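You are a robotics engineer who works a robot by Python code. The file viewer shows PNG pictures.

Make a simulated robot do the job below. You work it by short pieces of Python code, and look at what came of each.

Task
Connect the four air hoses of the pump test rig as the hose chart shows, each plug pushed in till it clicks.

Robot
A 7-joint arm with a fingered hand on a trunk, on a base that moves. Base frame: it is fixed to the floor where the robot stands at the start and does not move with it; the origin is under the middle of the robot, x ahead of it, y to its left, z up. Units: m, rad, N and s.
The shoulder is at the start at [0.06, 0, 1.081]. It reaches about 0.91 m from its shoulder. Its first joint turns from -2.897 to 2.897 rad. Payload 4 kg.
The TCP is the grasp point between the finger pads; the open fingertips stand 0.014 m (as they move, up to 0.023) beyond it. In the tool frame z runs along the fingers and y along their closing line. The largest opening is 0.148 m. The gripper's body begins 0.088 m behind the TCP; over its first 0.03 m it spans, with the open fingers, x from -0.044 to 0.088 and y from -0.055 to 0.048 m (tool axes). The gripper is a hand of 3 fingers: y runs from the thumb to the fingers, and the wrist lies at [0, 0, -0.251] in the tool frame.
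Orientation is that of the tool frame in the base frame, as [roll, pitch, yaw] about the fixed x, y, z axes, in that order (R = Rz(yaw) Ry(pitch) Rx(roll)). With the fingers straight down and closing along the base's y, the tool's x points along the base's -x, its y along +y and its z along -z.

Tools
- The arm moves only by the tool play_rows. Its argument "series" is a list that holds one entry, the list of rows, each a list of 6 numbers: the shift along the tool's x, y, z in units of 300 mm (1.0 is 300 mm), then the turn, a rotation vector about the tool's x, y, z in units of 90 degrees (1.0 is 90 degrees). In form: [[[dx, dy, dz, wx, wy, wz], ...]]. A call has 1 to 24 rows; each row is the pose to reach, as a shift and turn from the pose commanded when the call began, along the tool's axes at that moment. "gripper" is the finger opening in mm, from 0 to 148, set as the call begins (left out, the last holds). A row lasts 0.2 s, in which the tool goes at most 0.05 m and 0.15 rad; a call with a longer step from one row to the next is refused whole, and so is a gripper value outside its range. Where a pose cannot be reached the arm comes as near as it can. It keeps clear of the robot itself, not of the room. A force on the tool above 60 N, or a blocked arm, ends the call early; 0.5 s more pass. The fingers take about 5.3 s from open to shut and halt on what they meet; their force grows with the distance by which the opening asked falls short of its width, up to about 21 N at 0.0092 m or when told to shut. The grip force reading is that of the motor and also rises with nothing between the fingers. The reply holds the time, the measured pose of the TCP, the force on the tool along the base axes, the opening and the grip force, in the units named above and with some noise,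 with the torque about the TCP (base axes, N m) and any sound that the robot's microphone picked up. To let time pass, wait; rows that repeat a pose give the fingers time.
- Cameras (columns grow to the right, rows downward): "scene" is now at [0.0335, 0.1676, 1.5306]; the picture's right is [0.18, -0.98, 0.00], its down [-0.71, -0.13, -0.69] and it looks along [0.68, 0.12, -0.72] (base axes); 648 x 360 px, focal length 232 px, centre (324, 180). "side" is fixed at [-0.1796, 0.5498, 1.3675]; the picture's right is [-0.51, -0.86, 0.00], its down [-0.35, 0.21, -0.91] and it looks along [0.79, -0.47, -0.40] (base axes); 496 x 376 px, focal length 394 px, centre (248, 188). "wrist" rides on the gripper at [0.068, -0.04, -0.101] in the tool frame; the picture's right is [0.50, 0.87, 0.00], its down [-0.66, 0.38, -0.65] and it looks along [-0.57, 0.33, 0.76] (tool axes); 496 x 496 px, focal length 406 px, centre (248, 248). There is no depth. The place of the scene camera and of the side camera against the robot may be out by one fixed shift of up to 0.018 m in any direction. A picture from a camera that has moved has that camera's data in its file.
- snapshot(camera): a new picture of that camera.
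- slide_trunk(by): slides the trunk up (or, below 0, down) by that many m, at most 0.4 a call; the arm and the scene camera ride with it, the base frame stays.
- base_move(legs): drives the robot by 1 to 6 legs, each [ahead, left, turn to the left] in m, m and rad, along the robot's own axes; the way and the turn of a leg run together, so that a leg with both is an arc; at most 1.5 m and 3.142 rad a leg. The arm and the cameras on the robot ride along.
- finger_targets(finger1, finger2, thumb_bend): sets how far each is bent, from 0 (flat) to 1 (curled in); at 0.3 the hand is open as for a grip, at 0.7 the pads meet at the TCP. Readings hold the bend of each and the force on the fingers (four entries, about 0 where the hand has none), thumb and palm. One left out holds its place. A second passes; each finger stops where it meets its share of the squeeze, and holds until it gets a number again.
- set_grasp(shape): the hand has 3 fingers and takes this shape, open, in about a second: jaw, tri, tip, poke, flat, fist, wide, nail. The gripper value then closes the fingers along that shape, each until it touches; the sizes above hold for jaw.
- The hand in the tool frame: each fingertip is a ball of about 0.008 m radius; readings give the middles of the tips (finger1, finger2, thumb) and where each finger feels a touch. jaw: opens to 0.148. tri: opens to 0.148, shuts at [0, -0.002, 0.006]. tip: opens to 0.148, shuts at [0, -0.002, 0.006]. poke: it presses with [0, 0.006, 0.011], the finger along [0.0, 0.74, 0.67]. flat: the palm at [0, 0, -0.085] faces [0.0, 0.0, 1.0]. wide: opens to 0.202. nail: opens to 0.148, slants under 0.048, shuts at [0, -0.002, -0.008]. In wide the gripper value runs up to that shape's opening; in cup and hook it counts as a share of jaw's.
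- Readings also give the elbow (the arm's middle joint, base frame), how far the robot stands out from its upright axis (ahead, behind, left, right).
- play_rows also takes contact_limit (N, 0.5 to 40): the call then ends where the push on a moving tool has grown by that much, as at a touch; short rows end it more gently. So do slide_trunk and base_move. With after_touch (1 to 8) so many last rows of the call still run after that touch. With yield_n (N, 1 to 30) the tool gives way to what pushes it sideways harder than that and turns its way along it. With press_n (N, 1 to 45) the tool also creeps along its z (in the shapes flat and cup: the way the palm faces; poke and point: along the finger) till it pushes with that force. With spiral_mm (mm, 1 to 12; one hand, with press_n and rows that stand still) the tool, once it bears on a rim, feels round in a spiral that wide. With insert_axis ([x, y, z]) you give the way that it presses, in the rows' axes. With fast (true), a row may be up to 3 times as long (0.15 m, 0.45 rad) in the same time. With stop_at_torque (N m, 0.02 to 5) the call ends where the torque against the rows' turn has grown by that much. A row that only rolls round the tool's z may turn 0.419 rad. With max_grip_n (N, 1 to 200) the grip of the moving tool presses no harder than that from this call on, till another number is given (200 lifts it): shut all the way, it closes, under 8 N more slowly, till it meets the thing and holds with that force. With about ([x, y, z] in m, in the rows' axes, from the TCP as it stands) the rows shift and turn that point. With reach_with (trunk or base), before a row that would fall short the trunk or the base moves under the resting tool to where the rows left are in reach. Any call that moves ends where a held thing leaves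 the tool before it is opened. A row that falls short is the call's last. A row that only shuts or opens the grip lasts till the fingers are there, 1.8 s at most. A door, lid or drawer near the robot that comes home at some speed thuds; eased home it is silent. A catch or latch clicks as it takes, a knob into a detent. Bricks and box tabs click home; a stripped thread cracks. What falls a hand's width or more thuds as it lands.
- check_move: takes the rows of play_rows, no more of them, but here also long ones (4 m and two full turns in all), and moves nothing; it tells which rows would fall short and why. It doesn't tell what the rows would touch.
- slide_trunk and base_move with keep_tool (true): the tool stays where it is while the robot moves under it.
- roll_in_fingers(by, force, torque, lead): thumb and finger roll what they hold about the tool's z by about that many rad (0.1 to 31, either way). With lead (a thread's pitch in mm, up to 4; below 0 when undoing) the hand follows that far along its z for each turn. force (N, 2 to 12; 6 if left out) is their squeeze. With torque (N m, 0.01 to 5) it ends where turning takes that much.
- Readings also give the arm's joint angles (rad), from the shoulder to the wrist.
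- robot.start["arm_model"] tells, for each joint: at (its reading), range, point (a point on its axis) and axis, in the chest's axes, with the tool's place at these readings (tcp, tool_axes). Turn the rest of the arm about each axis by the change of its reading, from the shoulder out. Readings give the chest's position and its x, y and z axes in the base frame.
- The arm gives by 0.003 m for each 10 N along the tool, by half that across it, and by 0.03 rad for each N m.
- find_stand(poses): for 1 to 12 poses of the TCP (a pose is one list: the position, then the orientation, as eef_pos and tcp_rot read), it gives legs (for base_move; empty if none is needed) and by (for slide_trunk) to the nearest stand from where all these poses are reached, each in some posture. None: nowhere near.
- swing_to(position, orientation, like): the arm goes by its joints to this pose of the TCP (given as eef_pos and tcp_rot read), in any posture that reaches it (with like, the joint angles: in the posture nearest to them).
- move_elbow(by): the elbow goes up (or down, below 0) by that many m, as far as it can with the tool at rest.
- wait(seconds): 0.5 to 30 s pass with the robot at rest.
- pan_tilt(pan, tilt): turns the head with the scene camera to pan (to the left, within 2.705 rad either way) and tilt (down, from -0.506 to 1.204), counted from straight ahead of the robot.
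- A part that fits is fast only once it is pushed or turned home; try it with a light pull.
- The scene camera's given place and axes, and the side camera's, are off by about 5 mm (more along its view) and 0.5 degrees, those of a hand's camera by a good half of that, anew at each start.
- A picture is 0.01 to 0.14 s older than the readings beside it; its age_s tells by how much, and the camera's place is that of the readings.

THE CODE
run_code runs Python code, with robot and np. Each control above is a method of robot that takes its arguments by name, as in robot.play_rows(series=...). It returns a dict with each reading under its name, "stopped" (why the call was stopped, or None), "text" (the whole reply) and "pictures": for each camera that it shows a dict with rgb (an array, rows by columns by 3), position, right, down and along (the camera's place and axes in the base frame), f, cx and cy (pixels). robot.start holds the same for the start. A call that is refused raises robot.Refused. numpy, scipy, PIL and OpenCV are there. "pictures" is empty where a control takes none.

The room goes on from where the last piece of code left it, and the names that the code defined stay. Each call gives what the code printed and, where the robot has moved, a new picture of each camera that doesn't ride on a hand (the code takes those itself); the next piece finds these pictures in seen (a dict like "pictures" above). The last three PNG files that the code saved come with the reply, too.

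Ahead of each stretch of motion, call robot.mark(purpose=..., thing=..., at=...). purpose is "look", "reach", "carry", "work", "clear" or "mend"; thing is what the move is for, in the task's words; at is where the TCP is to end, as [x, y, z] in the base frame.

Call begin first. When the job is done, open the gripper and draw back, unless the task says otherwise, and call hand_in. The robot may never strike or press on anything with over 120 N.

Request:
begin()

```text
The code runs in /workdir/runs/start0.
time: 0.0
eef_pos: [0.2862, -0.1921, 1.2007]
tcp_rot: [3.141, 0.0, -3.141]
force: [-0.4, 0.2, 0.4]
moment: [-0.01, -0.03, 0.01]
grip_width: 0.1479
grip_force: 0.0
shape: jaw
bend: [0.3, 0.3, 0.3]
finger forces: [0.1, 0.1, 0.0, 0.0, 0.0, 0.0]
fingertips: [[0.071, 0.0405, 0.0065], [-0.0706, 0.0408, 0.006], [0.0003, -0.0812, 0.0061]]
joint angles: [-0.775, -0.515, -0.962, 1.768, -0.419, 1.677, -1.738]
elbow: [-0.0258, -0.1242, 1.3835]
trunk travel left (down, up): [-0.516, 0.074]
robot x, y, heading: [-0.0008, 0.0006, 0.002]
stands out: [0.369, 0.285, 0.338, 0.283]
chest position: [-0.0009, 0.0012, 1.0807]
chest axes: [[1.0, 0.0, 0.0], [0.0, 1.0, 0.0], [0.0, 0.0, 1.0]]
head pan, tilt: [0.176, 0.81]
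at 0 s; pictures: scene, side
```

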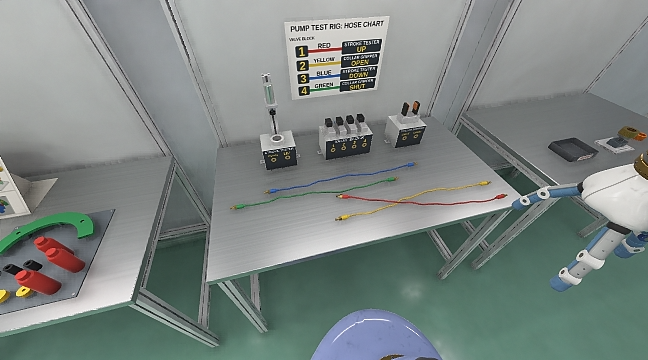

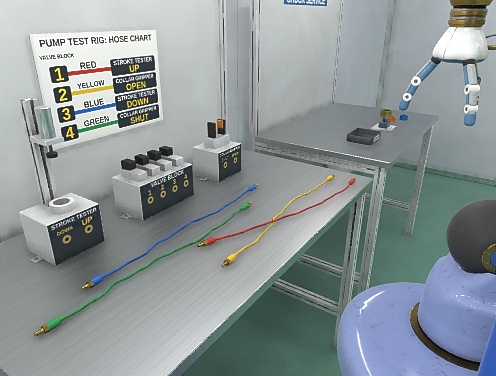

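```python
import numpy as np, cv2
from PIL import Image
print(robot.start.keys())
for k,v in robot.start.items():
    if k not in ('pictures','text'): print(k, v)
for n,p in robot.start['pictures'].items():
    print(n,{k:v for k,v in p.items() if k!='rgb'})
def up(p,name,box=None,s=3):
    im=p['rgb'] if isinstance(p,dict) else p
    if box: im=im[box[1]:box[3],box[0]:box[2]]
    Image.fromarray(cv2.resize(im,None,fx=s,fy=s,interpolation=cv2.INTER_CUBIC)).save(name)
P0=robot.start['pictures']
up(P0['scene'],'a.png',(200,0,540,280),4)
up(P0['side'],'b.png',(0,20,380,360),4)
```

```text
dict_keys(['stopped', 'text', 'time', 'eef_pos', 'tcp_rot', 'force', 'moment', 'grip_width', 'grip_force', 'shape', 'bend', 'finger forces', 'fingertips', 'joint angles', 'elbow', 'trunk travel left (down, up)', 'robot x, y, heading', 'stands out', 'chest position', 'chest axes', 'head pan, tilt', 'pictures', 'arm_model'])
stopped None
time 0.0
eef_pos [0.2862, -0.1921, 1.2007]
tcp_rot [3.141, 0.0, -3.141]
force [-0.4, 0.2, 0.4]
moment [-0.01, -0.03, 0.01]
grip_width 0.1479
grip_force 0.0
shape jaw
bend [0.3, 0.3, 0.3]
finger forces [0.1, 0.1, 0.0, 0.0, 0.0, 0.0]
fingertips [[0.071, 0.0405, 0.0065], [-0.0706, 0.0408, 0.006], [0.0003, -0.0812, 0.0061]]
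joint angles [-0.775, -0.515, -0.962, 1.768, -0.419, 1.677, -1.738]
elbow [-0.0258, -0.1242, 1.3835]
trunk travel left (down, up) [-0.516, 0.074]
robot x, y, heading [-0.0008, 0.0006, 0.002]
stands out [0.369, 0.285, 0.338, 0.283]
chest position [-0.0009, 0.0012, 1.0807]
chest axes [[1.0, 0.0, 0.0], [0.0, 1.0, 0.0], [0.0, 0.0, 1.0]]
head pan, tilt [0.176, 0.81]
arm_model {'at': [-0.7744, -0.51574, -0.96115, 1.76837, -0.41853, 1.67726, -1.73782], 'range': [[-2.86234, 2.86234], [-1.46608, 2.05949], [-2.56563, 2.56563], [0.03491, 2.56563], [-2.86234, 2.86234], [-2.00713, 2.00713], [-3.00197, 3.00197]], 'point': [[0.06, 0.0, -0.1617], [0.06, 0.0, 0.0002], [0.0244, -0.0348, 0.088], [-0.0247, -0.1248, 0.3033], [0.0708, -0.1559, 0.3475], [0.2864, -0.1923, 0.3708], [0.2864, -0.1923, 0.3008]], 'axis': [[0.0, 0.0, -1.0], [-0.6993, 0.7148, 0.0], [-0.3525, -0.3449, 0.87], [0.1095, 0.908, 0.4043], [0.9805, -0.1654, 0.1061], [0.1664, 0.9861, 0.0002], [-0.0001, 0.0002, -1.0]], 'slides': [False, False, False, False, False, False, False], 'tcp': [0.2864, -0.1923, 0.1201], 'tool_axes': [[-1.0, 0.0002, 0.0001], [0.0002, 1.0, 0.0002], [-0.0001, 0.0002, -1.0]]}
scene {'position': array([0.0335, 0.1676, 1.5306]), 'right': array([ 0.1756, -0.9845,  0.    ]), 'down': array([-0.7124, -0.1271, -0.6901]), 'along': array([ 0.6794,  0.1212, -0.7237]), 'f': 231.9, 'cx': 324.0, 'cy': 180.0, 'age_s': 0.127}
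wrist {'position': array([ 0.218 , -0.2318,  1.3023]), 'right': array([-5.001e-01,  8.659e-01,  7.000e-04]), 'down': array([0.6552, 0.3779, 0.6543]), 'along': array([ 0.5663,  0.3277, -0.7563]), 'f': 405.5, 'cx': 248.0, 'cy': 248.0, 'age_s': 0.104}
side {'position': array([-0.1796,  0.5498,  1.3675]), 'right': array([-0.5092, -0.8606,  0.    ]), 'down': array([-0.3475,  0.2056, -0.9149]), 'along': array([ 0.7874, -0.4658, -0.4038]), 'f': 393.7, 'cx': 248.0, 'cy': 188.0, 'age_s': 0.118}
at 0 s; pictures: a.png, b.png
```

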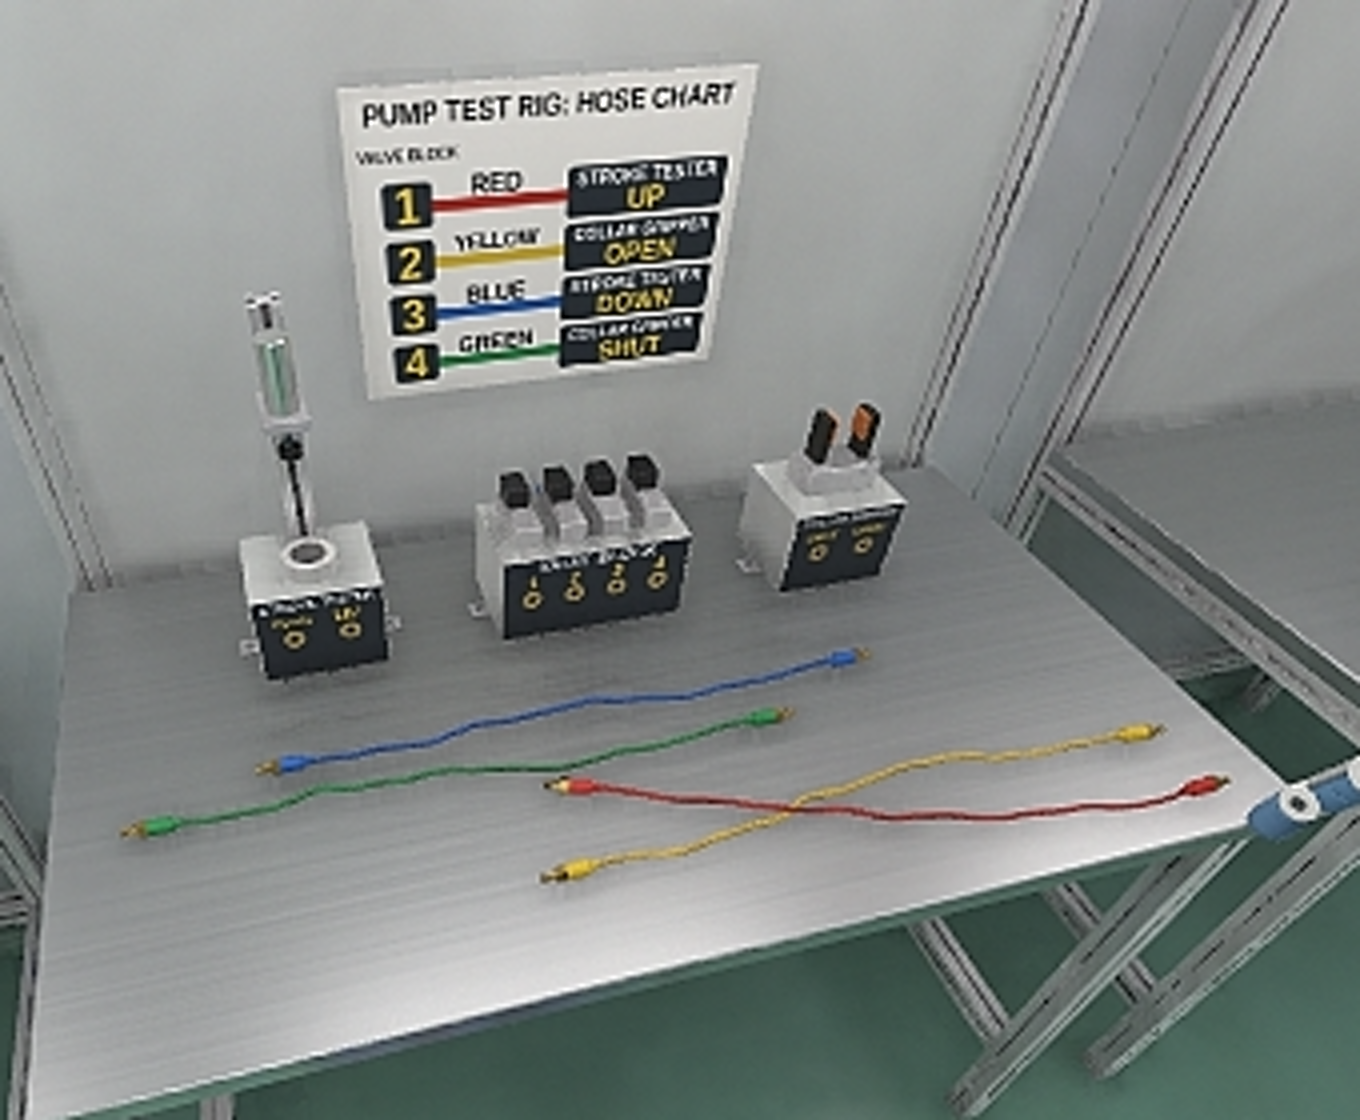

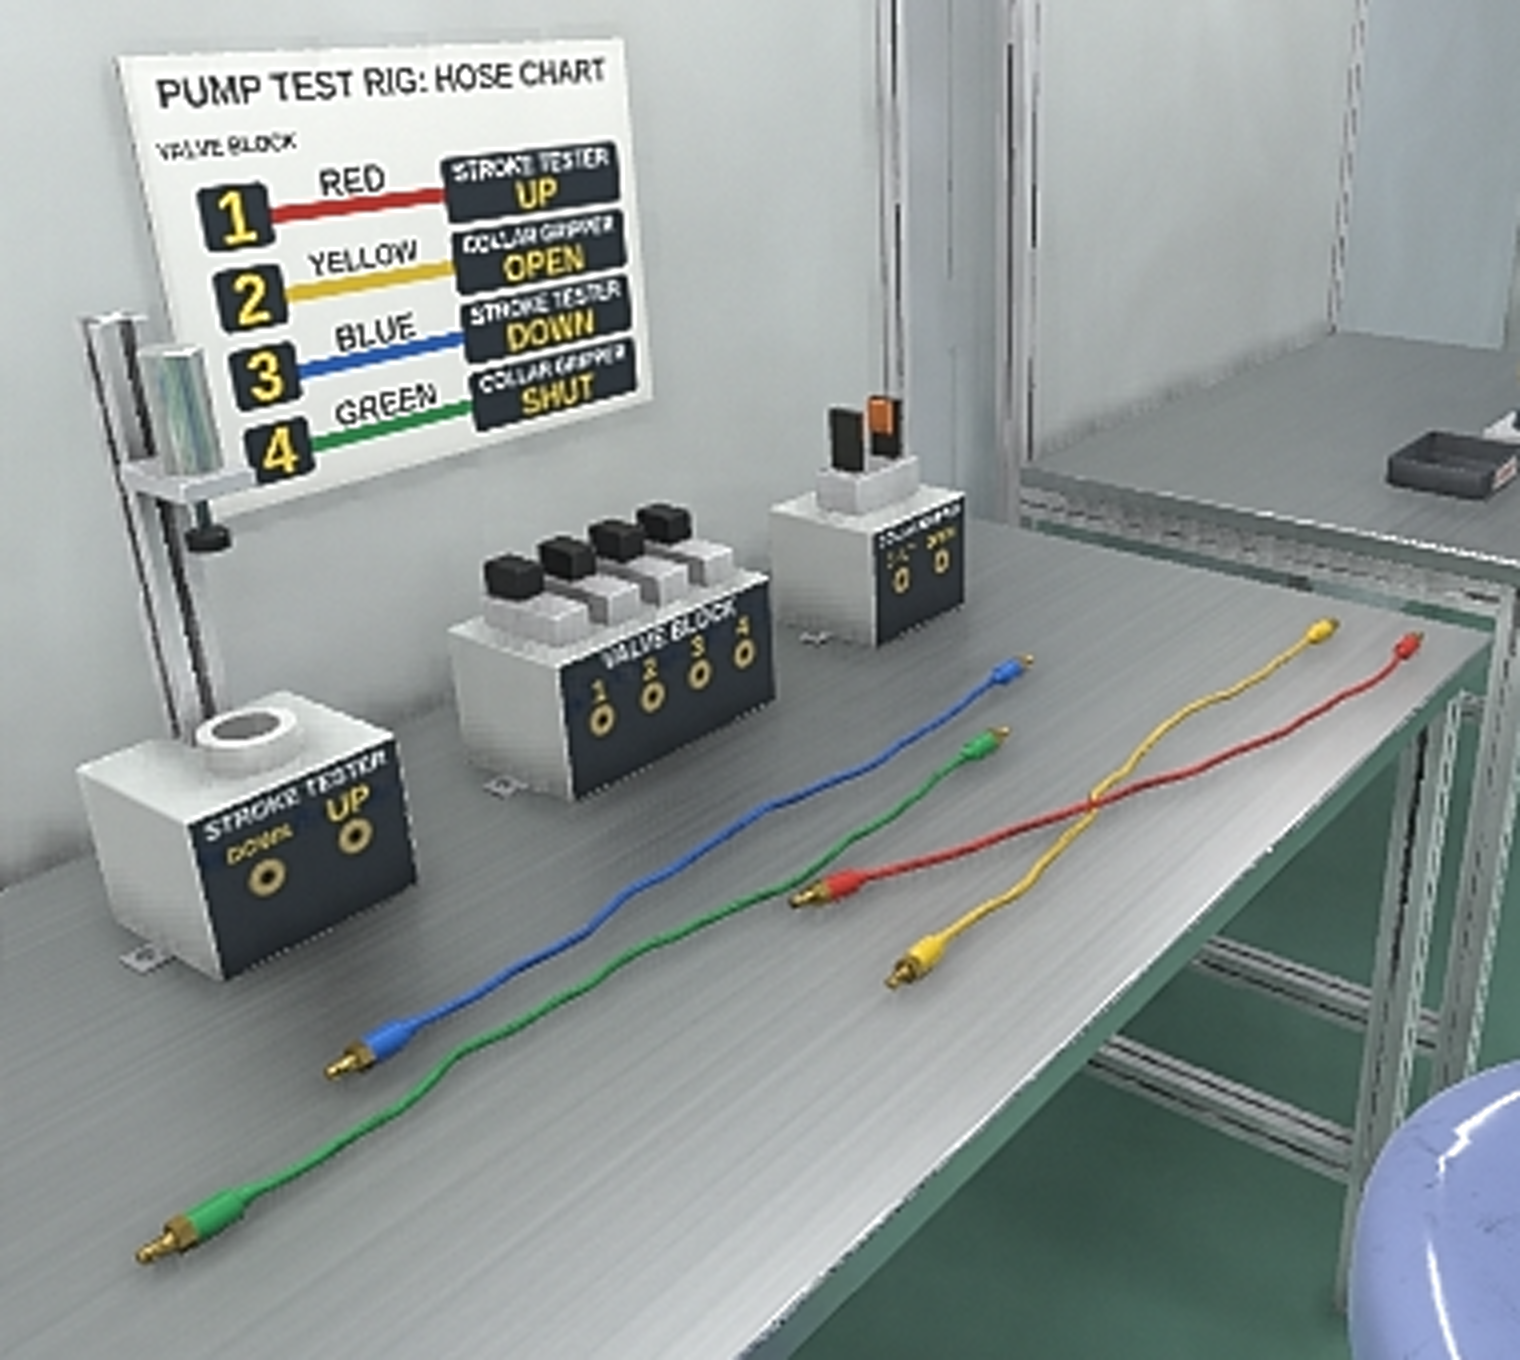

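```python
from scipy.spatial.transform import Rotation as Rot
np.set_printoptions(precision=4,suppress=True,linewidth=160)
def ray(p,u,v):
    d=p['along']+p['right']*(u-p['cx'])/p['f']+p['down']*(v-p['cy'])/p['f']
    return np.array(p['position']),d/np.linalg.norm(d)
def tri(obs):
    A=np.zeros((3,3));b=np.zeros(3);rs=[]
    for p,u,v in obs:
        o,d=ray(p,u,v);M=np.eye(3)-np.outer(d,d);A+=M;b+=M@o;rs.append((o,M))
    x=np.linalg.solve(A,b)
    return x,[float(np.linalg.norm(M@(x-o))) for o,M in rs]
def proj(p,x):
    d=np.array(x)-p['position'];z=d@p['along']
    return np.array([p['cx']+p['f']*(d@p['right'])/z,p['cy']+p['f']*(d@p['down'])/z])
def onz(p,u,v,z):
    o,d=ray(p,u,v);return o+d*(z-o[2])/d[2]
def snap(c,n=1):
    ps=[robot.snapshot(camera=c) for i in range(n)]
    p=dict(ps[-1]['pictures'][c])
    p['rgb']=np.mean([q['pictures'][c]['rgb'].astype(float) for q in ps],0).round().astype(np.uint8)
    return p
r=robot.snapshot(camera='wrist');print(r.keys());print(r['text'])
S=snap('scene',6);D=snap('side',6);W=snap('wrist',2)
sc=lambda x,y:(S,200+x/4,y/4)
sd=lambda x,y:(D,x/4,20+y/4)
pts={'DOWN':((294,638),(266,877)),'UP':((350,629),(354,836)),'1':((532,599),(601,719)),'2':((574,592),(652,696)),'3':((616,585),(699,674)),'4':((657,579),(743,654)),
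'SHUT':((818,552),(901,579)),'OPEN':((863,544),(941,560)),
'blueL':((291,764),(388,1041)),'blueLtip':((257,770),(328,1073)),'blueR':((844,658),(1006,672)),
'greenL':((160,826),(218,1212)),'greenLtip':((122,833),(138,1258)),'greenR':((765,717),(980,746)),
'redL':((581,786),(843,884)),'redLtip':((545,785),(792,903)),'redR':((1203,786),(1406,649)),'yelL':((579,868),(927,953)),'yelLtip':((541,879),(888,985)),'yelR':((1134,734),(1321,632)),
'STtl':((251,601),(190,821)),'STtr':((383,584),(394,736)),'STbl':((268,680),(224,979)),'STbr':((388,658),(416,881)),
'VBtl':((503,563),(558,666)),'VBtr':((692,537),(769,573)),'VBbl':((504,639),(574,800)),'VBbr':((679,608),(776,699)),
'CGtl':((797,520),(874,528)),'CGtr':((907,501),(965,492)),'CGbl':((780,592),(876,646)),'CGbr':((880,574),(964,601)),'tablecorner':((1310,812),(1490,634))}
for k,(a,b) in pts.items():
    print(k,*tri([sc(*a),sd(*b)]))
up(W,'a.png',None,2);up(D,'b.png',(180,110,260,190),10);up(D,'c.png',(180,160,370,280),7)
```

```text
dict_keys(['stopped', 'text', 'taken', 'pictures'])
taken
DOWN [0.7262 0.5095 0.8808] [0.0019447900664936834, 0.0019447900664935078]
UP [0.7513 0.4555 0.8803] [0.0020614790269853707, 0.0020614790269853577]
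1 [0.8361 0.2715 0.8805] [0.0025529981850035653, 0.0025529981850035137]
2 [0.856  0.2268 0.8806] [0.0021677079403280286, 0.0021677079403281136]
3 [0.878  0.1818 0.8798] [0.0022533547706714155, 0.002253354770671456]
4 [0.899  0.137  0.8786] [0.00257955798905696, 0.0025795579890569268]
SHUT [ 0.981  -0.0459  0.8806] [0.0025396471789185062, 0.0025396471789186016]
OPEN [ 1.0049 -0.0991  0.8814] [0.002233988776933447, 0.0022339887769333646]
blueL [0.5914 0.474  0.8372] [0.0015493344569236576, 0.0015493344569236555]
blueLtip [0.5806 0.5062 0.8351] [0.002531343000107296, 0.002531343000107002]
blueR [ 0.855  -0.0785  0.8315] [0.0027819125788592003, 0.0027819125788592363]
greenL [0.4965 0.5692 0.8376] [0.0016794896870229226, 0.001679489687023095]
greenLtip [0.4857 0.6034 0.8346] [0.0027857911818712686, 0.002785791181871052]
greenR [0.7467 0.0099 0.8312] [0.0025932559394891063, 0.0025932559394890617]
redL [0.6164 0.1884 0.8341] [0.0016916414552057884, 0.0016916414552059764]
redLtip [0.6149 0.2239 0.8314] [0.0027184092525695497, 0.002718409252569449]
redR [ 0.7302 -0.4131  0.8266] [0.0019919270251206804, 0.0019919270251206635]
yelL [0.5207 0.1792 0.8341] [0.0014636467239624296, 0.0014636467239621416]
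yelLtip [0.5059 0.212  0.8312] [0.002456677452695066, 0.0024566774526949614]
yelR [ 0.783  -0.3603  0.8353] [0.0015724066254908062, 0.0015724066254908461]
STtl [0.7155 0.5422 0.9337] [0.0009581186512052194, 0.0009581186512049922]
STtr [0.7705 0.4198 0.9316] [0.0026358413363458547, 0.002635841336345937]
STbl [0.7105 0.5427 0.8295] [0.002802261378585655, 0.0028022613785856896]
STbr [0.7673 0.4222 0.8293] [0.0021072512076298726, 0.0021072512076298847]
VBtl [0.8224 0.3015 0.9345] [0.0013789943210108667, 0.0013789943210108246]
VBtr [0.9043 0.1075 0.9379] [0.004369274082207125, 0.004369274082207157]
VBbl [0.8229 0.3005 0.8289] [0.002805748344179546, 0.002805748344179702]
VBbr [0.9166 0.1051 0.8257] [0.0018484846293530261, 0.0018484846293529056]
CGtl [ 0.9474 -0.0054  0.9437] [0.0035801788589207256, 0.003580178858920806]
CGtr [ 1.02   -0.134   0.9356] [0.003027713414515694, 0.0030277134145156133]
CGbl [ 0.9666 -0.0128  0.8285] [0.003118683738394106, 0.003118683738394066]
CGbr [ 1.0277 -0.1365  0.826 ] [0.0030539501358615505, 0.003053950135861333]
tablecorner [ 0.7143 -0.5017  0.8274] [0.0035600838815138167, 0.003560083881513643]
at 0 s; pictures: a.png, b.png, c.png
```

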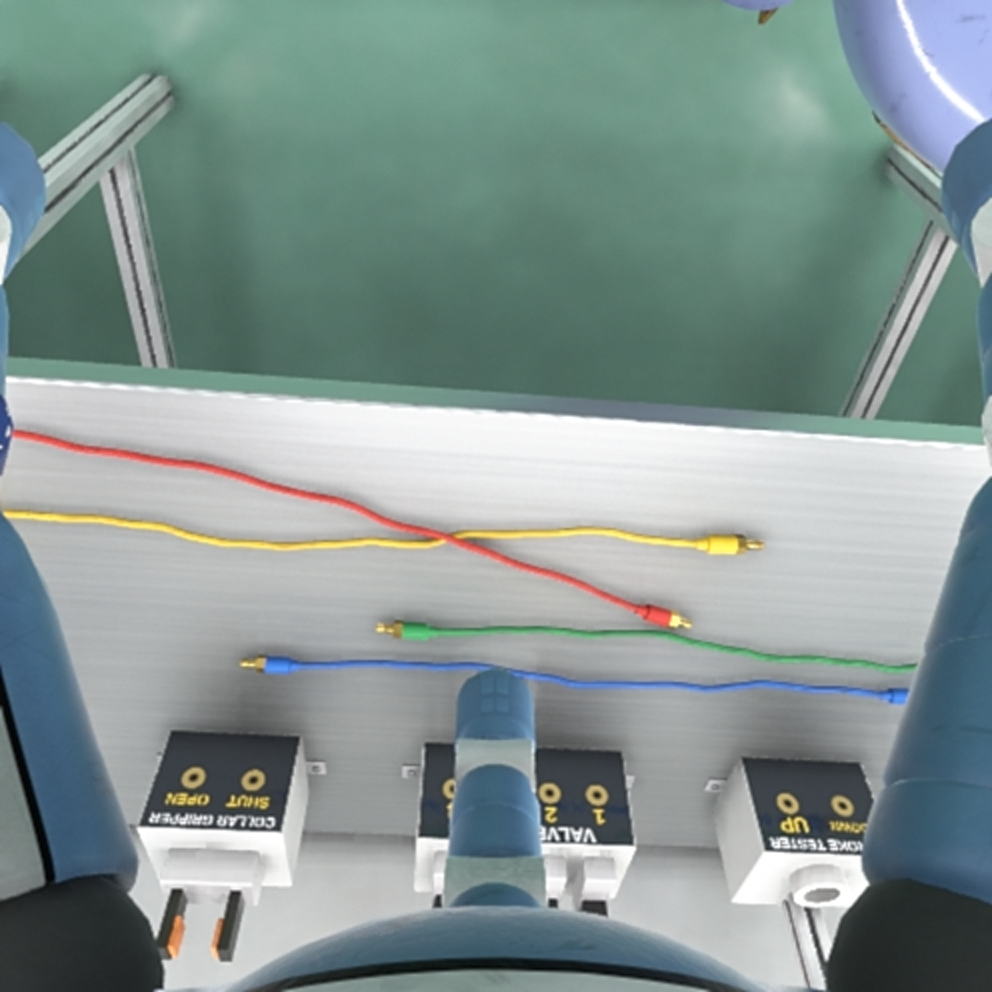

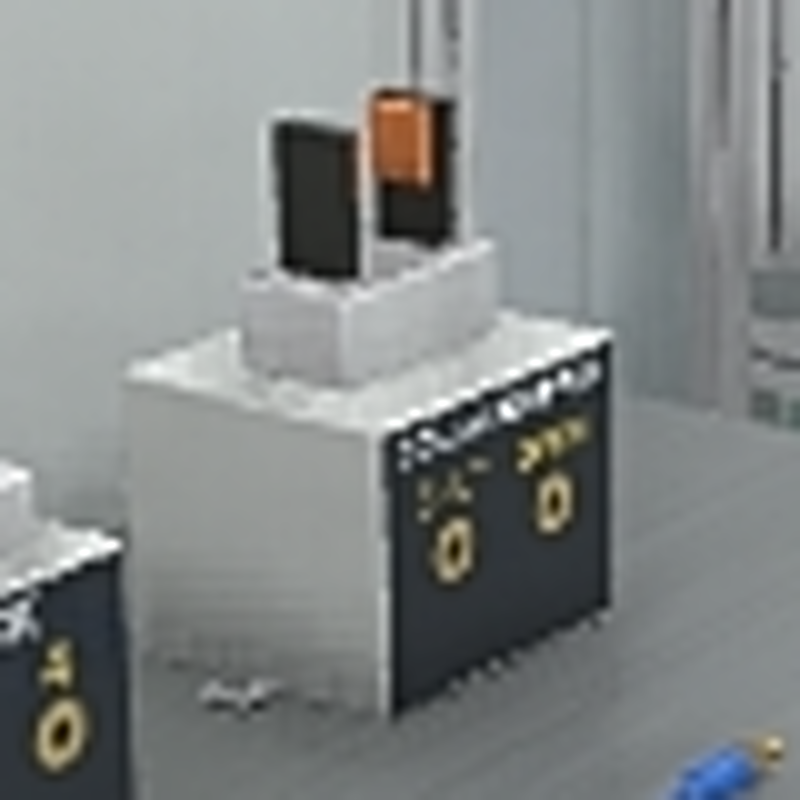

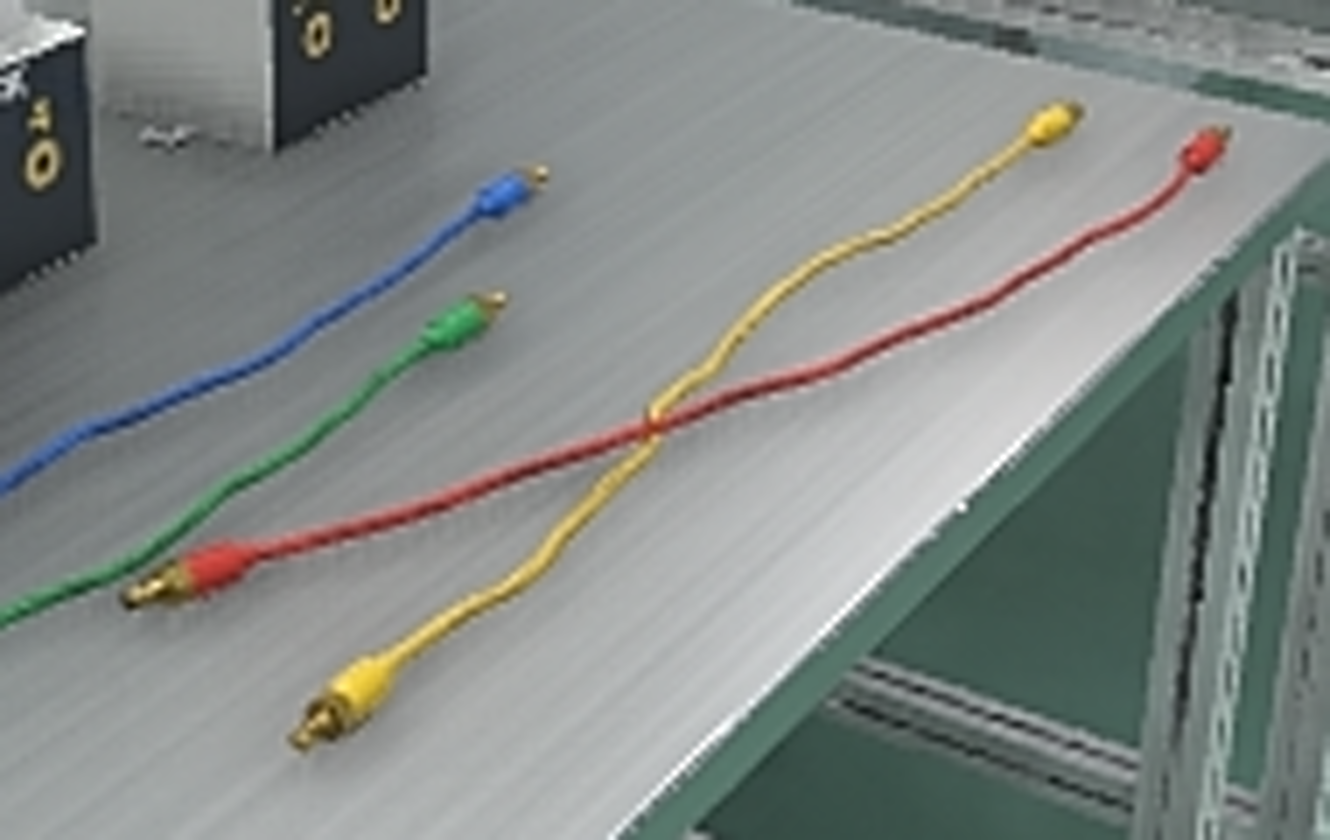

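```python
ports0={k:tri([sc(*pts[k][0]),sd(*pts[k][1])])[0] for k in ['DOWN','UP','1','2','3','4','SHUT','OPEN']}
A=np.array(list(ports0.values()));c=A.mean(0);vv=np.linalg.svd(A[:,:2]-c[:2])[2][0];vv*=np.sign(vv[1]);TH=np.arctan2(-vv[0],vv[1]);print(np.degrees(TH))
RT=Rot.from_euler('z',TH).as_matrix()
T=lambda x:RT.T@np.array(x)
B=lambda x:RT@np.array(x)
for k,(a,b) in pts.items(): print(k,T(tri([sc(*a),sd(*b)])[0]))
wp={'DOWN':(843,805),'UP':(788,803),'1':(597,795),'2':(550,792),'SHUT':(253,780),'OPEN':(194,777),'yelL':(722,545),'redL':(659,615),'greenR':(415,631),'blueR':(278,665)}
for k,(x,y) in wp.items():
    x_,e=tri([sc(*pts[k][0]),sd(*pts[k][1]),(W,x/2,y/2)]);print(k,T(x_),np.round(e,4), T(tri([sd(*pts[k][1]),(W,x/2,y/2)])[0]))
print('edge',[T(onz(W,x/2,y/2,0.827)) for x,y in [(10,378),(500,411),(985,445)]])
for z in [0.3,0.8,0.85,0.9]:
    print(z,[onz(S,x,y,z)[:2] for x,y in [(311,358),(335,322),(375,309),(410,322),(440,358)]])
    print('  ',[onz(D,x,y,z)[:2] for x,y in [(338,330),(350,302),(390,285),(420,283)]])
    print('  ',[onz(W,x/2,y/2,z)[:2] for x,y in [(835,5),(865,90),(945,168)]])
up(S,'a.png',(180,180,560,360),4);up(D,'b.png',(200,160,496,376),4)
```

```text
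24.62283242879705
DOWN [0.8725 0.1606 0.8808]
UP [0.8728 0.101  0.8803]
1 [ 0.8732 -0.1016  0.8805]
2 [ 0.8727 -0.1504  0.8806]
3 [ 0.8739 -0.2005  0.8798]
4 [ 0.8744 -0.25    0.8786]
SHUT [ 0.8727 -0.4505  0.8806]
OPEN [ 0.8722 -0.5087  0.8814]
blueL [0.7351 0.1845 0.8372]
blueLtip [0.7387 0.2183 0.8351]
blueR [ 0.7445 -0.4276  0.8315]
greenL [0.6885 0.3106 0.8376]
greenLtip [0.6929 0.3462 0.8346]
greenR [ 0.683  -0.3021  0.8312]
redL [ 0.6389 -0.0856  0.8341]
redLtip [ 0.6522 -0.0526  0.8314]
redR [ 0.4917 -0.6798  0.8266]
yelL [ 0.548  -0.0541  0.8341]
yelLtip [ 0.5482 -0.018   0.8312]
yelR [ 0.5617 -0.6537  0.8353]
STtl [0.8763 0.1948 0.9337]
STtr [0.8754 0.0606 0.9316]
STbl [0.872  0.1973 0.8295]
STbr [0.8734 0.0641 0.8293]
VBtl [ 0.8732 -0.0686  0.9345]
VBtr [ 0.8669 -0.279   0.9379]
VBbl [ 0.8733 -0.0697  0.8289]
VBbr [ 0.877  -0.2864  0.8257]
CGtl [ 0.859  -0.3996  0.9437]
CGtr [ 0.8715 -0.5468  0.9356]
CGbl [ 0.8733 -0.4143  0.8285]
CGbr [ 0.8774 -0.5523  0.826 ]
tablecorner [ 0.4403 -0.7537  0.8274]
DOWN [0.8921 0.1539 0.8631] [0.0066 0.0078 0.0069] [0.8928 0.1499 0.8632]
UP [0.8925 0.0929 0.8629] [0.0066 0.0076 0.0064] [0.8932 0.0889 0.8633]
1 [ 0.8938 -0.1154  0.8628] [0.0067 0.0077 0.0058] [ 0.8944 -0.1192  0.8639]
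2 [ 0.8935 -0.1659  0.8625] [0.0067 0.0077 0.006 ] [ 0.8936 -0.1696  0.8635]
SHUT [ 0.895  -0.4756  0.8623] [0.0069 0.0071 0.0048] [ 0.8958 -0.4794  0.8637]
OPEN [ 0.8942 -0.5354  0.8631] [0.0066 0.007  0.005 ] [ 0.8947 -0.539   0.8644]
yelL [ 0.5582 -0.065   0.8184] [0.0062 0.0056 0.0044] [ 0.5584 -0.0689  0.8194]
redL [ 0.6512 -0.0973  0.8181] [0.0061 0.0059 0.0045] [ 0.6514 -0.101   0.8191]
greenR [ 0.6957 -0.318   0.8161] [0.0057 0.0059 0.0038] [ 0.6965 -0.321   0.8174]
blueR [ 0.7605 -0.4489  0.8148] [0.0063 0.0062 0.004 ] [ 0.7618 -0.4524  0.8161]
edge [array([ 0.4352, -0.6056,  0.827 ]), array([ 0.4312, -0.2673,  0.827 ]), array([0.428 , 0.0907, 0.827 ])]
0.3 [array([0.154, 0.245]), array([0.3035, 0.164 ]), array([ 0.391 , -0.0169]), array([ 0.3645, -0.1778]), array([ 0.2499, -0.2927])]
   [array([ 0.6142, -0.3062]), array([ 0.7061, -0.4547]), array([ 0.6994, -0.6811]), array([ 0.6427, -0.8042])]
   [array([0.1837, 0.1691]), array([0.2279, 0.2608]), array([0.242 , 0.4108])]
0.8 [array([0.105 , 0.2136]), array([0.1938, 0.1655]), array([0.2457, 0.0581]), array([ 0.23  , -0.0375]), array([ 0.162 , -0.1057])]
   [array([0.2424, 0.0948]), array([0.2913, 0.0158]), array([ 0.2877, -0.1046]), array([ 0.2575, -0.17  ])]
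   [array([ 0.2008, -0.0309]), array([0.223 , 0.0151]), array([0.23  , 0.0902])]
0.85 [array([0.1001, 0.2104]), array([0.1828, 0.1656]), array([0.2312, 0.0656]), array([ 0.2166, -0.0234]), array([ 0.1532, -0.087 ])]
   [array([0.2052, 0.1348]), array([0.2498, 0.0629]), array([ 0.2465, -0.0469]), array([ 0.219 , -0.1066])]
   [array([ 0.2025, -0.0509]), array([ 0.2225, -0.0095]), array([0.2288, 0.0582])]
0.9 [array([0.0953, 0.2073]), array([0.1719, 0.1658]), array([0.2167, 0.0731]), array([ 0.2031, -0.0094]), array([ 0.1444, -0.0683])]
   [array([0.168 , 0.1749]), array([0.2083, 0.1099]), array([0.2054, 0.0107]), array([ 0.1805, -0.0432])]
   [array([ 0.2042, -0.0709]), array([ 0.222 , -0.0341]), array([0.2276, 0.0261])]
at 0 s; pictures: a.png, b.png
```

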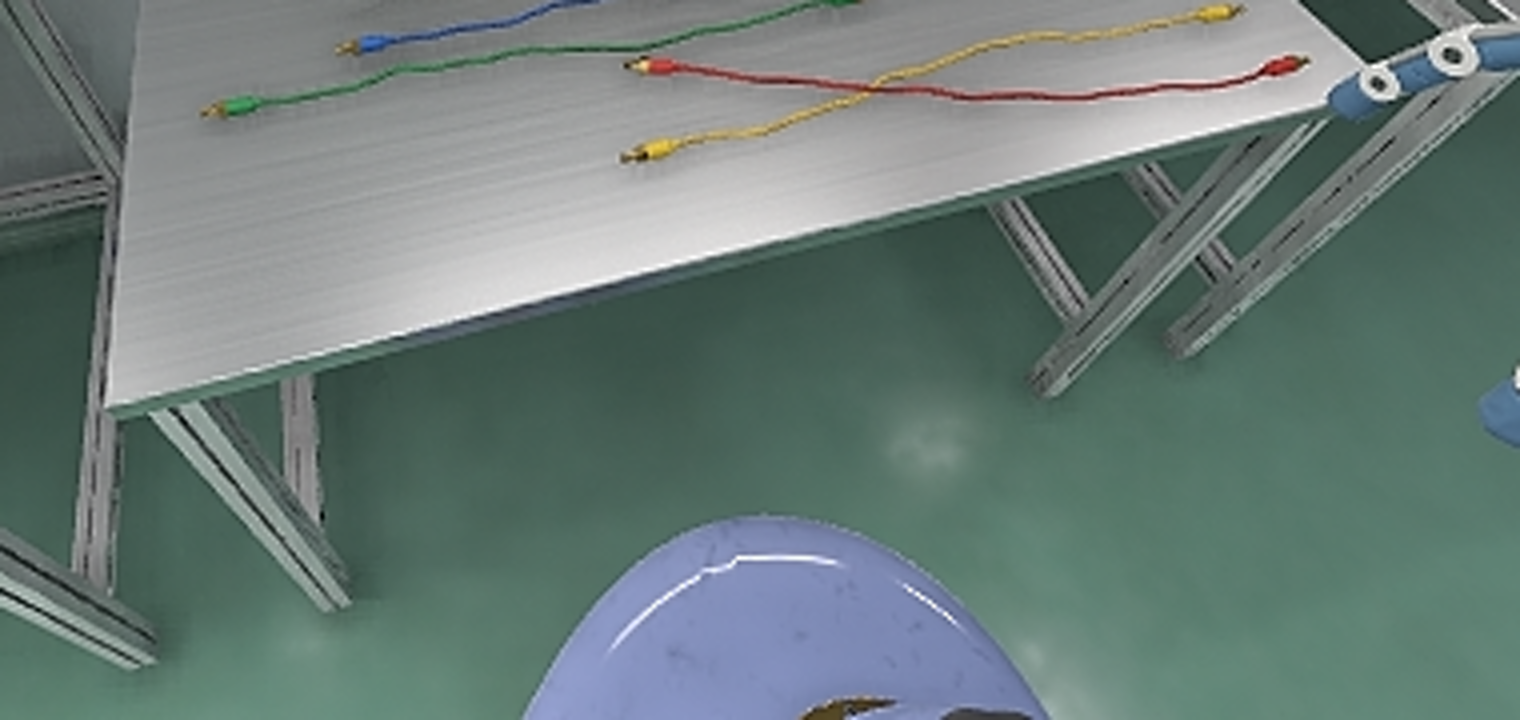

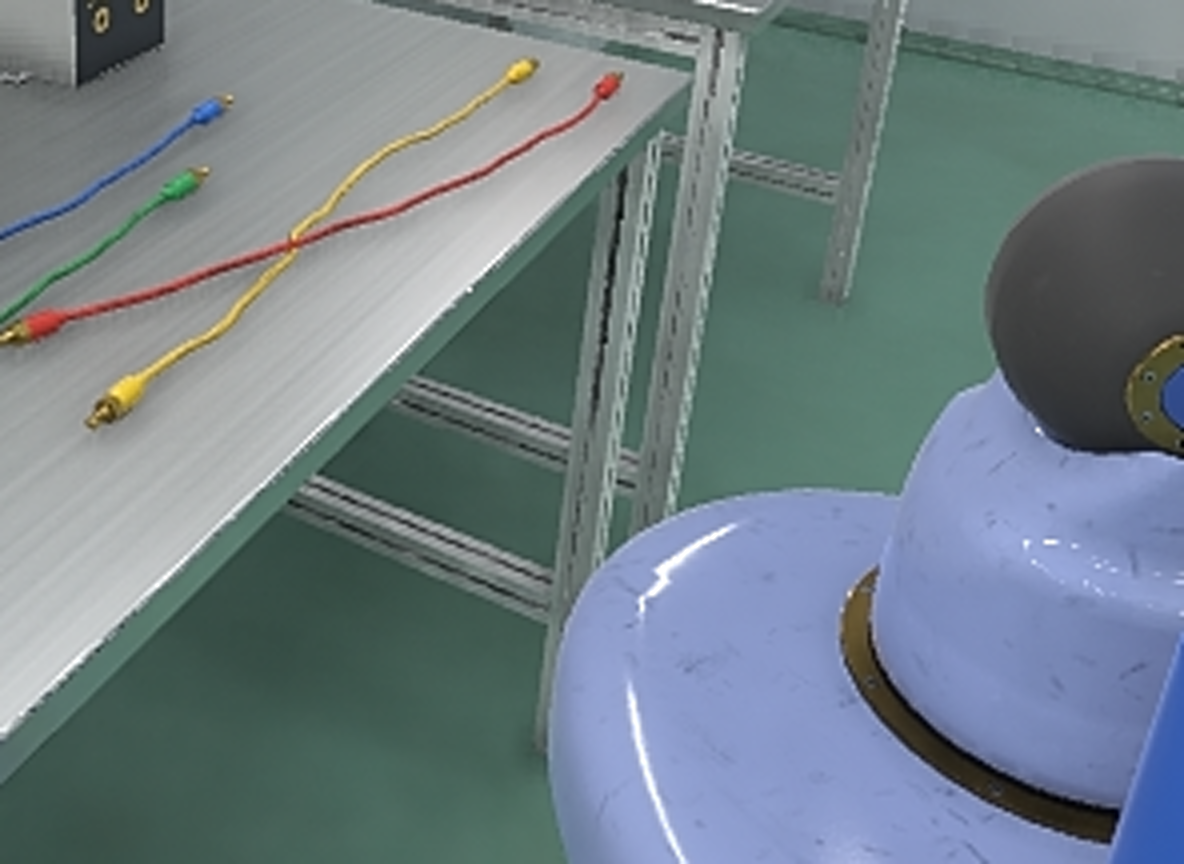

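```python
from scipy.optimize import least_squares
def adj(p,dp,dr):
    R=Rot.from_rotvec(dr).as_matrix();q=dict(p);q['position']=p['position']+dp
    for k in('right','down','along'):q[k]=R@p[k]
    return q
names=list(ports0)+['blueL','blueR','greenL','greenR','redL','redR','yelL','yelR','tablecorner']
X0=np.array([tri([sc(*pts[k][0]),sd(*pts[k][1])])[0] for k in names])
def cams(x): return adj(S,x[0:3]+x[18:21],x[3:6]),adj(D,x[6:9]+x[18:21],x[9:12]),adj(W,x[12:15],x[15:18])
def res(x):
    s,d,w=cams(x);X=x[21:].reshape(-1,3);r=[]
    for k,P in zip(names,X):
        r+=list((proj(s,P)-sc(*pts[k][0])[1:])/.35)+list((proj(d,P)-sd(*pts[k][1])[1:])/.35)
        if k in wp:r+=list((proj(w,P)-np.array(wp[k])/2)/.5)
    r+=list((X[:8,2]-X[:8,2].mean())/.0003)+list((X[8:16,2]-X[8:16,2].mean())/.0005)
    r+=list(x[:21]/np.repeat([.004,.006,.004,.006,.002,.0035,.008],3))
    return r
o=least_squares(res,np.r_[np.zeros(21),X0.ravel()]);print(o.cost,o.x[:21].reshape(-1,3))
sg=np.sqrt(np.diag(np.linalg.inv(o.jac.T@o.jac)))[21:].reshape(-1,3)
est={k:T(P) for k,P in zip(names,o.x[21:].reshape(-1,3))}
for (k,P),s_ in zip(est.items(),sg):print(k,P,s_)
s1,d1,w1=cams(o.x);zt=est['blueL'][2]-.008
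print('edge',[T(onz(w1,x/2,y/2,zt)) for x,y in [(10,378),(500,411),(985,445)]])
AM=robot.start['arm_model']
def fk(q):
    R=np.eye(3);t=np.zeros(3);ps=[]
    for i in range(7):
        p=np.array(AM['point'][i]);a=np.array(AM['axis'][i]);a=a/np.linalg.norm(a)
        ps.append(R@p+t)
        Ri=Rot.from_rotvec(a*(q[i]-AM['at'][i])).as_matrix()
        t=t+R@(p-Ri@p);R=R@Ri
    return R@np.array(AM['tcp'])+t,R@np.array(AM['tool_axes']).T,ps
for q4 in [0.035,0.2,0.4,0.6,0.8,1.0,2.56]:
    ps=fk([0,0,0,q4,0,0,0])[2];print(q4,np.linalg.norm(ps[5]-ps[1]))
for k in ['3','DOWN']:
    p=B(est[k]+[-0.02,0,0.006]);print(robot.find_stand(poses=[list(p)+[np.pi,0,TH-np.pi]])['text'])
```

```text
10.519981283026182 [[ 0.0011 -0.0022 -0.0008]
 [-0.0056 -0.0034 -0.0012]
 [-0.0001  0.0015 -0.0002]
 [-0.0068  0.0052 -0.0014]
 [-0.0003  0.0002  0.0003]
 [ 0.0038 -0.0026  0.0013]
 [ 0.004  -0.0025 -0.004 ]]
DOWN [0.8849 0.149  0.8659] [0.0066 0.0072 0.0057]
UP [0.8853 0.0885 0.8659] [0.0068 0.0068 0.0057]
1 [ 0.8871 -0.118   0.8659] [0.0076 0.0053 0.0056]
2 [ 0.8864 -0.168   0.8659] [0.0078 0.0049 0.0057]
3 [ 0.8872 -0.2184  0.8659] [0.0082 0.0047 0.0057]
4 [ 0.8867 -0.2677  0.8659] [0.0085 0.0044 0.0057]
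SHUT [ 0.8887 -0.4755  0.8659] [0.0095 0.0034 0.0057]
OPEN [ 0.8886 -0.5352  0.866 ] [0.0099 0.0034 0.0057]
blueL [0.7463 0.1726 0.8213] [0.0055 0.0068 0.0059]
blueR [ 0.7537 -0.4477  0.821 ] [0.008  0.0031 0.0059]
greenL [0.6994 0.3009 0.8213] [0.0047 0.0076 0.0059]
greenR [ 0.6903 -0.3185  0.8211] [0.0067 0.0034 0.0059]
redL [ 0.647  -0.1002  0.8214] [0.0054 0.0045 0.0059]
redR [ 0.4948 -0.697   0.8211] [0.0072 0.0044 0.0059]
yelL [ 0.5549 -0.0682  0.8214] [0.0045 0.0044 0.0059]
yelR [ 0.5711 -0.6826  0.8214] [0.0078 0.0041 0.0059]
tablecorner [ 0.4454 -0.7793  0.8178] [0.0087 0.0072 0.0072]
edge [array([ 0.4477, -0.613 ,  0.8133]), array([ 0.4436, -0.2643,  0.8133]), array([0.4405, 0.106 , 0.8133])]
0.035 0.6611152259139141
0.2 0.6639348559484886
0.4 0.6613005158903779
0.6 0.6520613167067534
0.8 0.6363096879081307
1.0 0.614203225550944
2.56 0.2595034456751708
legs: [[0.375, 0.0, 0.0]]
by: -0.2
legs: [[0.3, 0.225, 0.0]]
by: -0.2
at 0 s; pictures: scene, side
```

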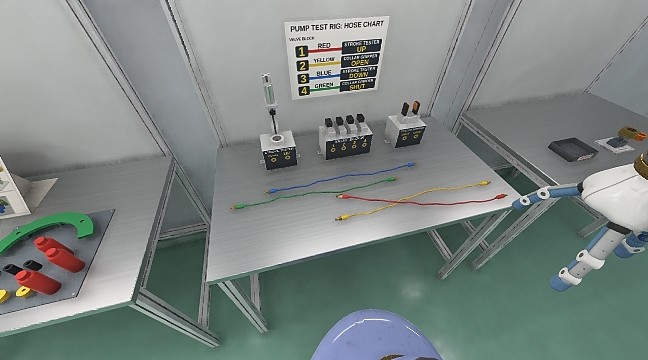

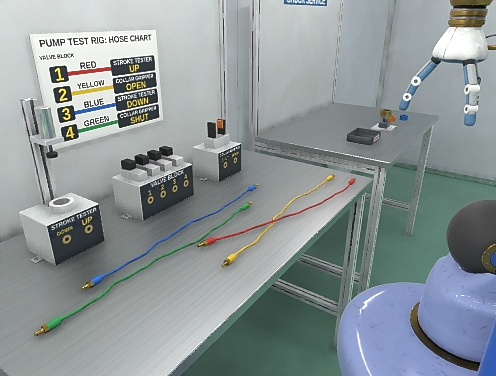

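```python
last=robot.start
def show(r,full=False):
    global last;last=r
    R=RT.T@Rot.from_euler('xyz',r['tcp_rot']).as_matrix()
    print('t',r['time'],'stop',r['stopped'],'| pos',T(r['eef_pos']),'rpy',np.degrees(Rot.from_matrix(R@np.diag([-1,1,-1])).as_euler('xyz')).round(1),'| F',T(r['force']).round(1),'M',T(r['moment']).round(2),'| w',r['grip_width'],r['grip_force'])
    if full:print(r['text'])
    else:
        for k in r:
            if k not in robot.start: print('   ',k,r[k])
    return r
def basepose():
    x,y,h=last['robot x, y, heading'];return T([x,y,0])[:2],h-TH
def goto_base(u,v,**kw):
    x,y,h=last['robot x, y, heading'];d=B([u,v,0])[:2]-[x,y];th=TH-h
    d=np.array([[np.cos(h),np.sin(h)],[-np.sin(h),np.cos(h)]])@d
    if abs(th)>0.02:
        V=np.array([[np.sin(th),-(1-np.cos(th))],[1-np.cos(th),np.sin(th)]])/th;d=np.linalg.solve(V,d)
    else: th=0.
    return robot.base_move(legs=[[float(d[0]),float(d[1]),float(th)]],**kw)
def mark(p,t,at): robot.mark(purpose=p,thing=t,at=[float(a) for a in B(at)])
mark('reach','blue hose plug',est['blueR'])
r=show(goto_base(0.18,-0.345),True);print(basepose())
W1=snap('wrist',3);S1=snap('scene',4);up(W1,'a.png',None,2);up(S1,'b.png',(120,40,580,330),3)
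```

```text
t 2.5 stop None | pos [ 0.4689 -0.5374  1.2011] rpy [-0.   0.   0.3] | F [-0.3  0.6 -0.1] M [-0.03 -0.02 -0.03] | w 0.1479 0.0
time: 2.5
eef_pos: [0.6502, -0.2932, 1.2011]
tcp_rot: [-3.141, 0.0, -2.707]
force: [-0.5, 0.4, -0.1]
moment: [-0.02, -0.03, -0.03]
grip_width: 0.1479
grip_force: 0.0
shape: jaw
bend: [0.3, 0.3, 0.3]
finger forces: [0.1, 0.0, 0.0, 0.1, 0.0, 0.0]
fingertips: [[0.071, 0.0405, 0.0065], [-0.0706, 0.0408, 0.006], [0.0003, -0.0812, 0.0061]]
joint angles: [-0.775, -0.515, -0.962, 1.768, -0.419, 1.677, -1.738]
elbow: [0.3373, -0.3612, 1.3841]
trunk travel left (down, up): [-0.516, 0.074]
robot x, y, heading: [0.3098, -0.2417, 0.428]
stands out: [0.369, 0.346, 0.338, 0.325]
chest position: [0.308, -0.2392, 1.0817]
chest axes: [[0.908, 0.4189, 0.0003], [-0.4189, 0.908, -0.0004], [-0.0004, 0.0002, 1.0]]
head pan, tilt: [0.176, 0.81]
(array([ 0.1809, -0.3488]), np.float64(-0.0017494970493407425))
at 3 s; pictures: scene, side, a.png, b.png
```

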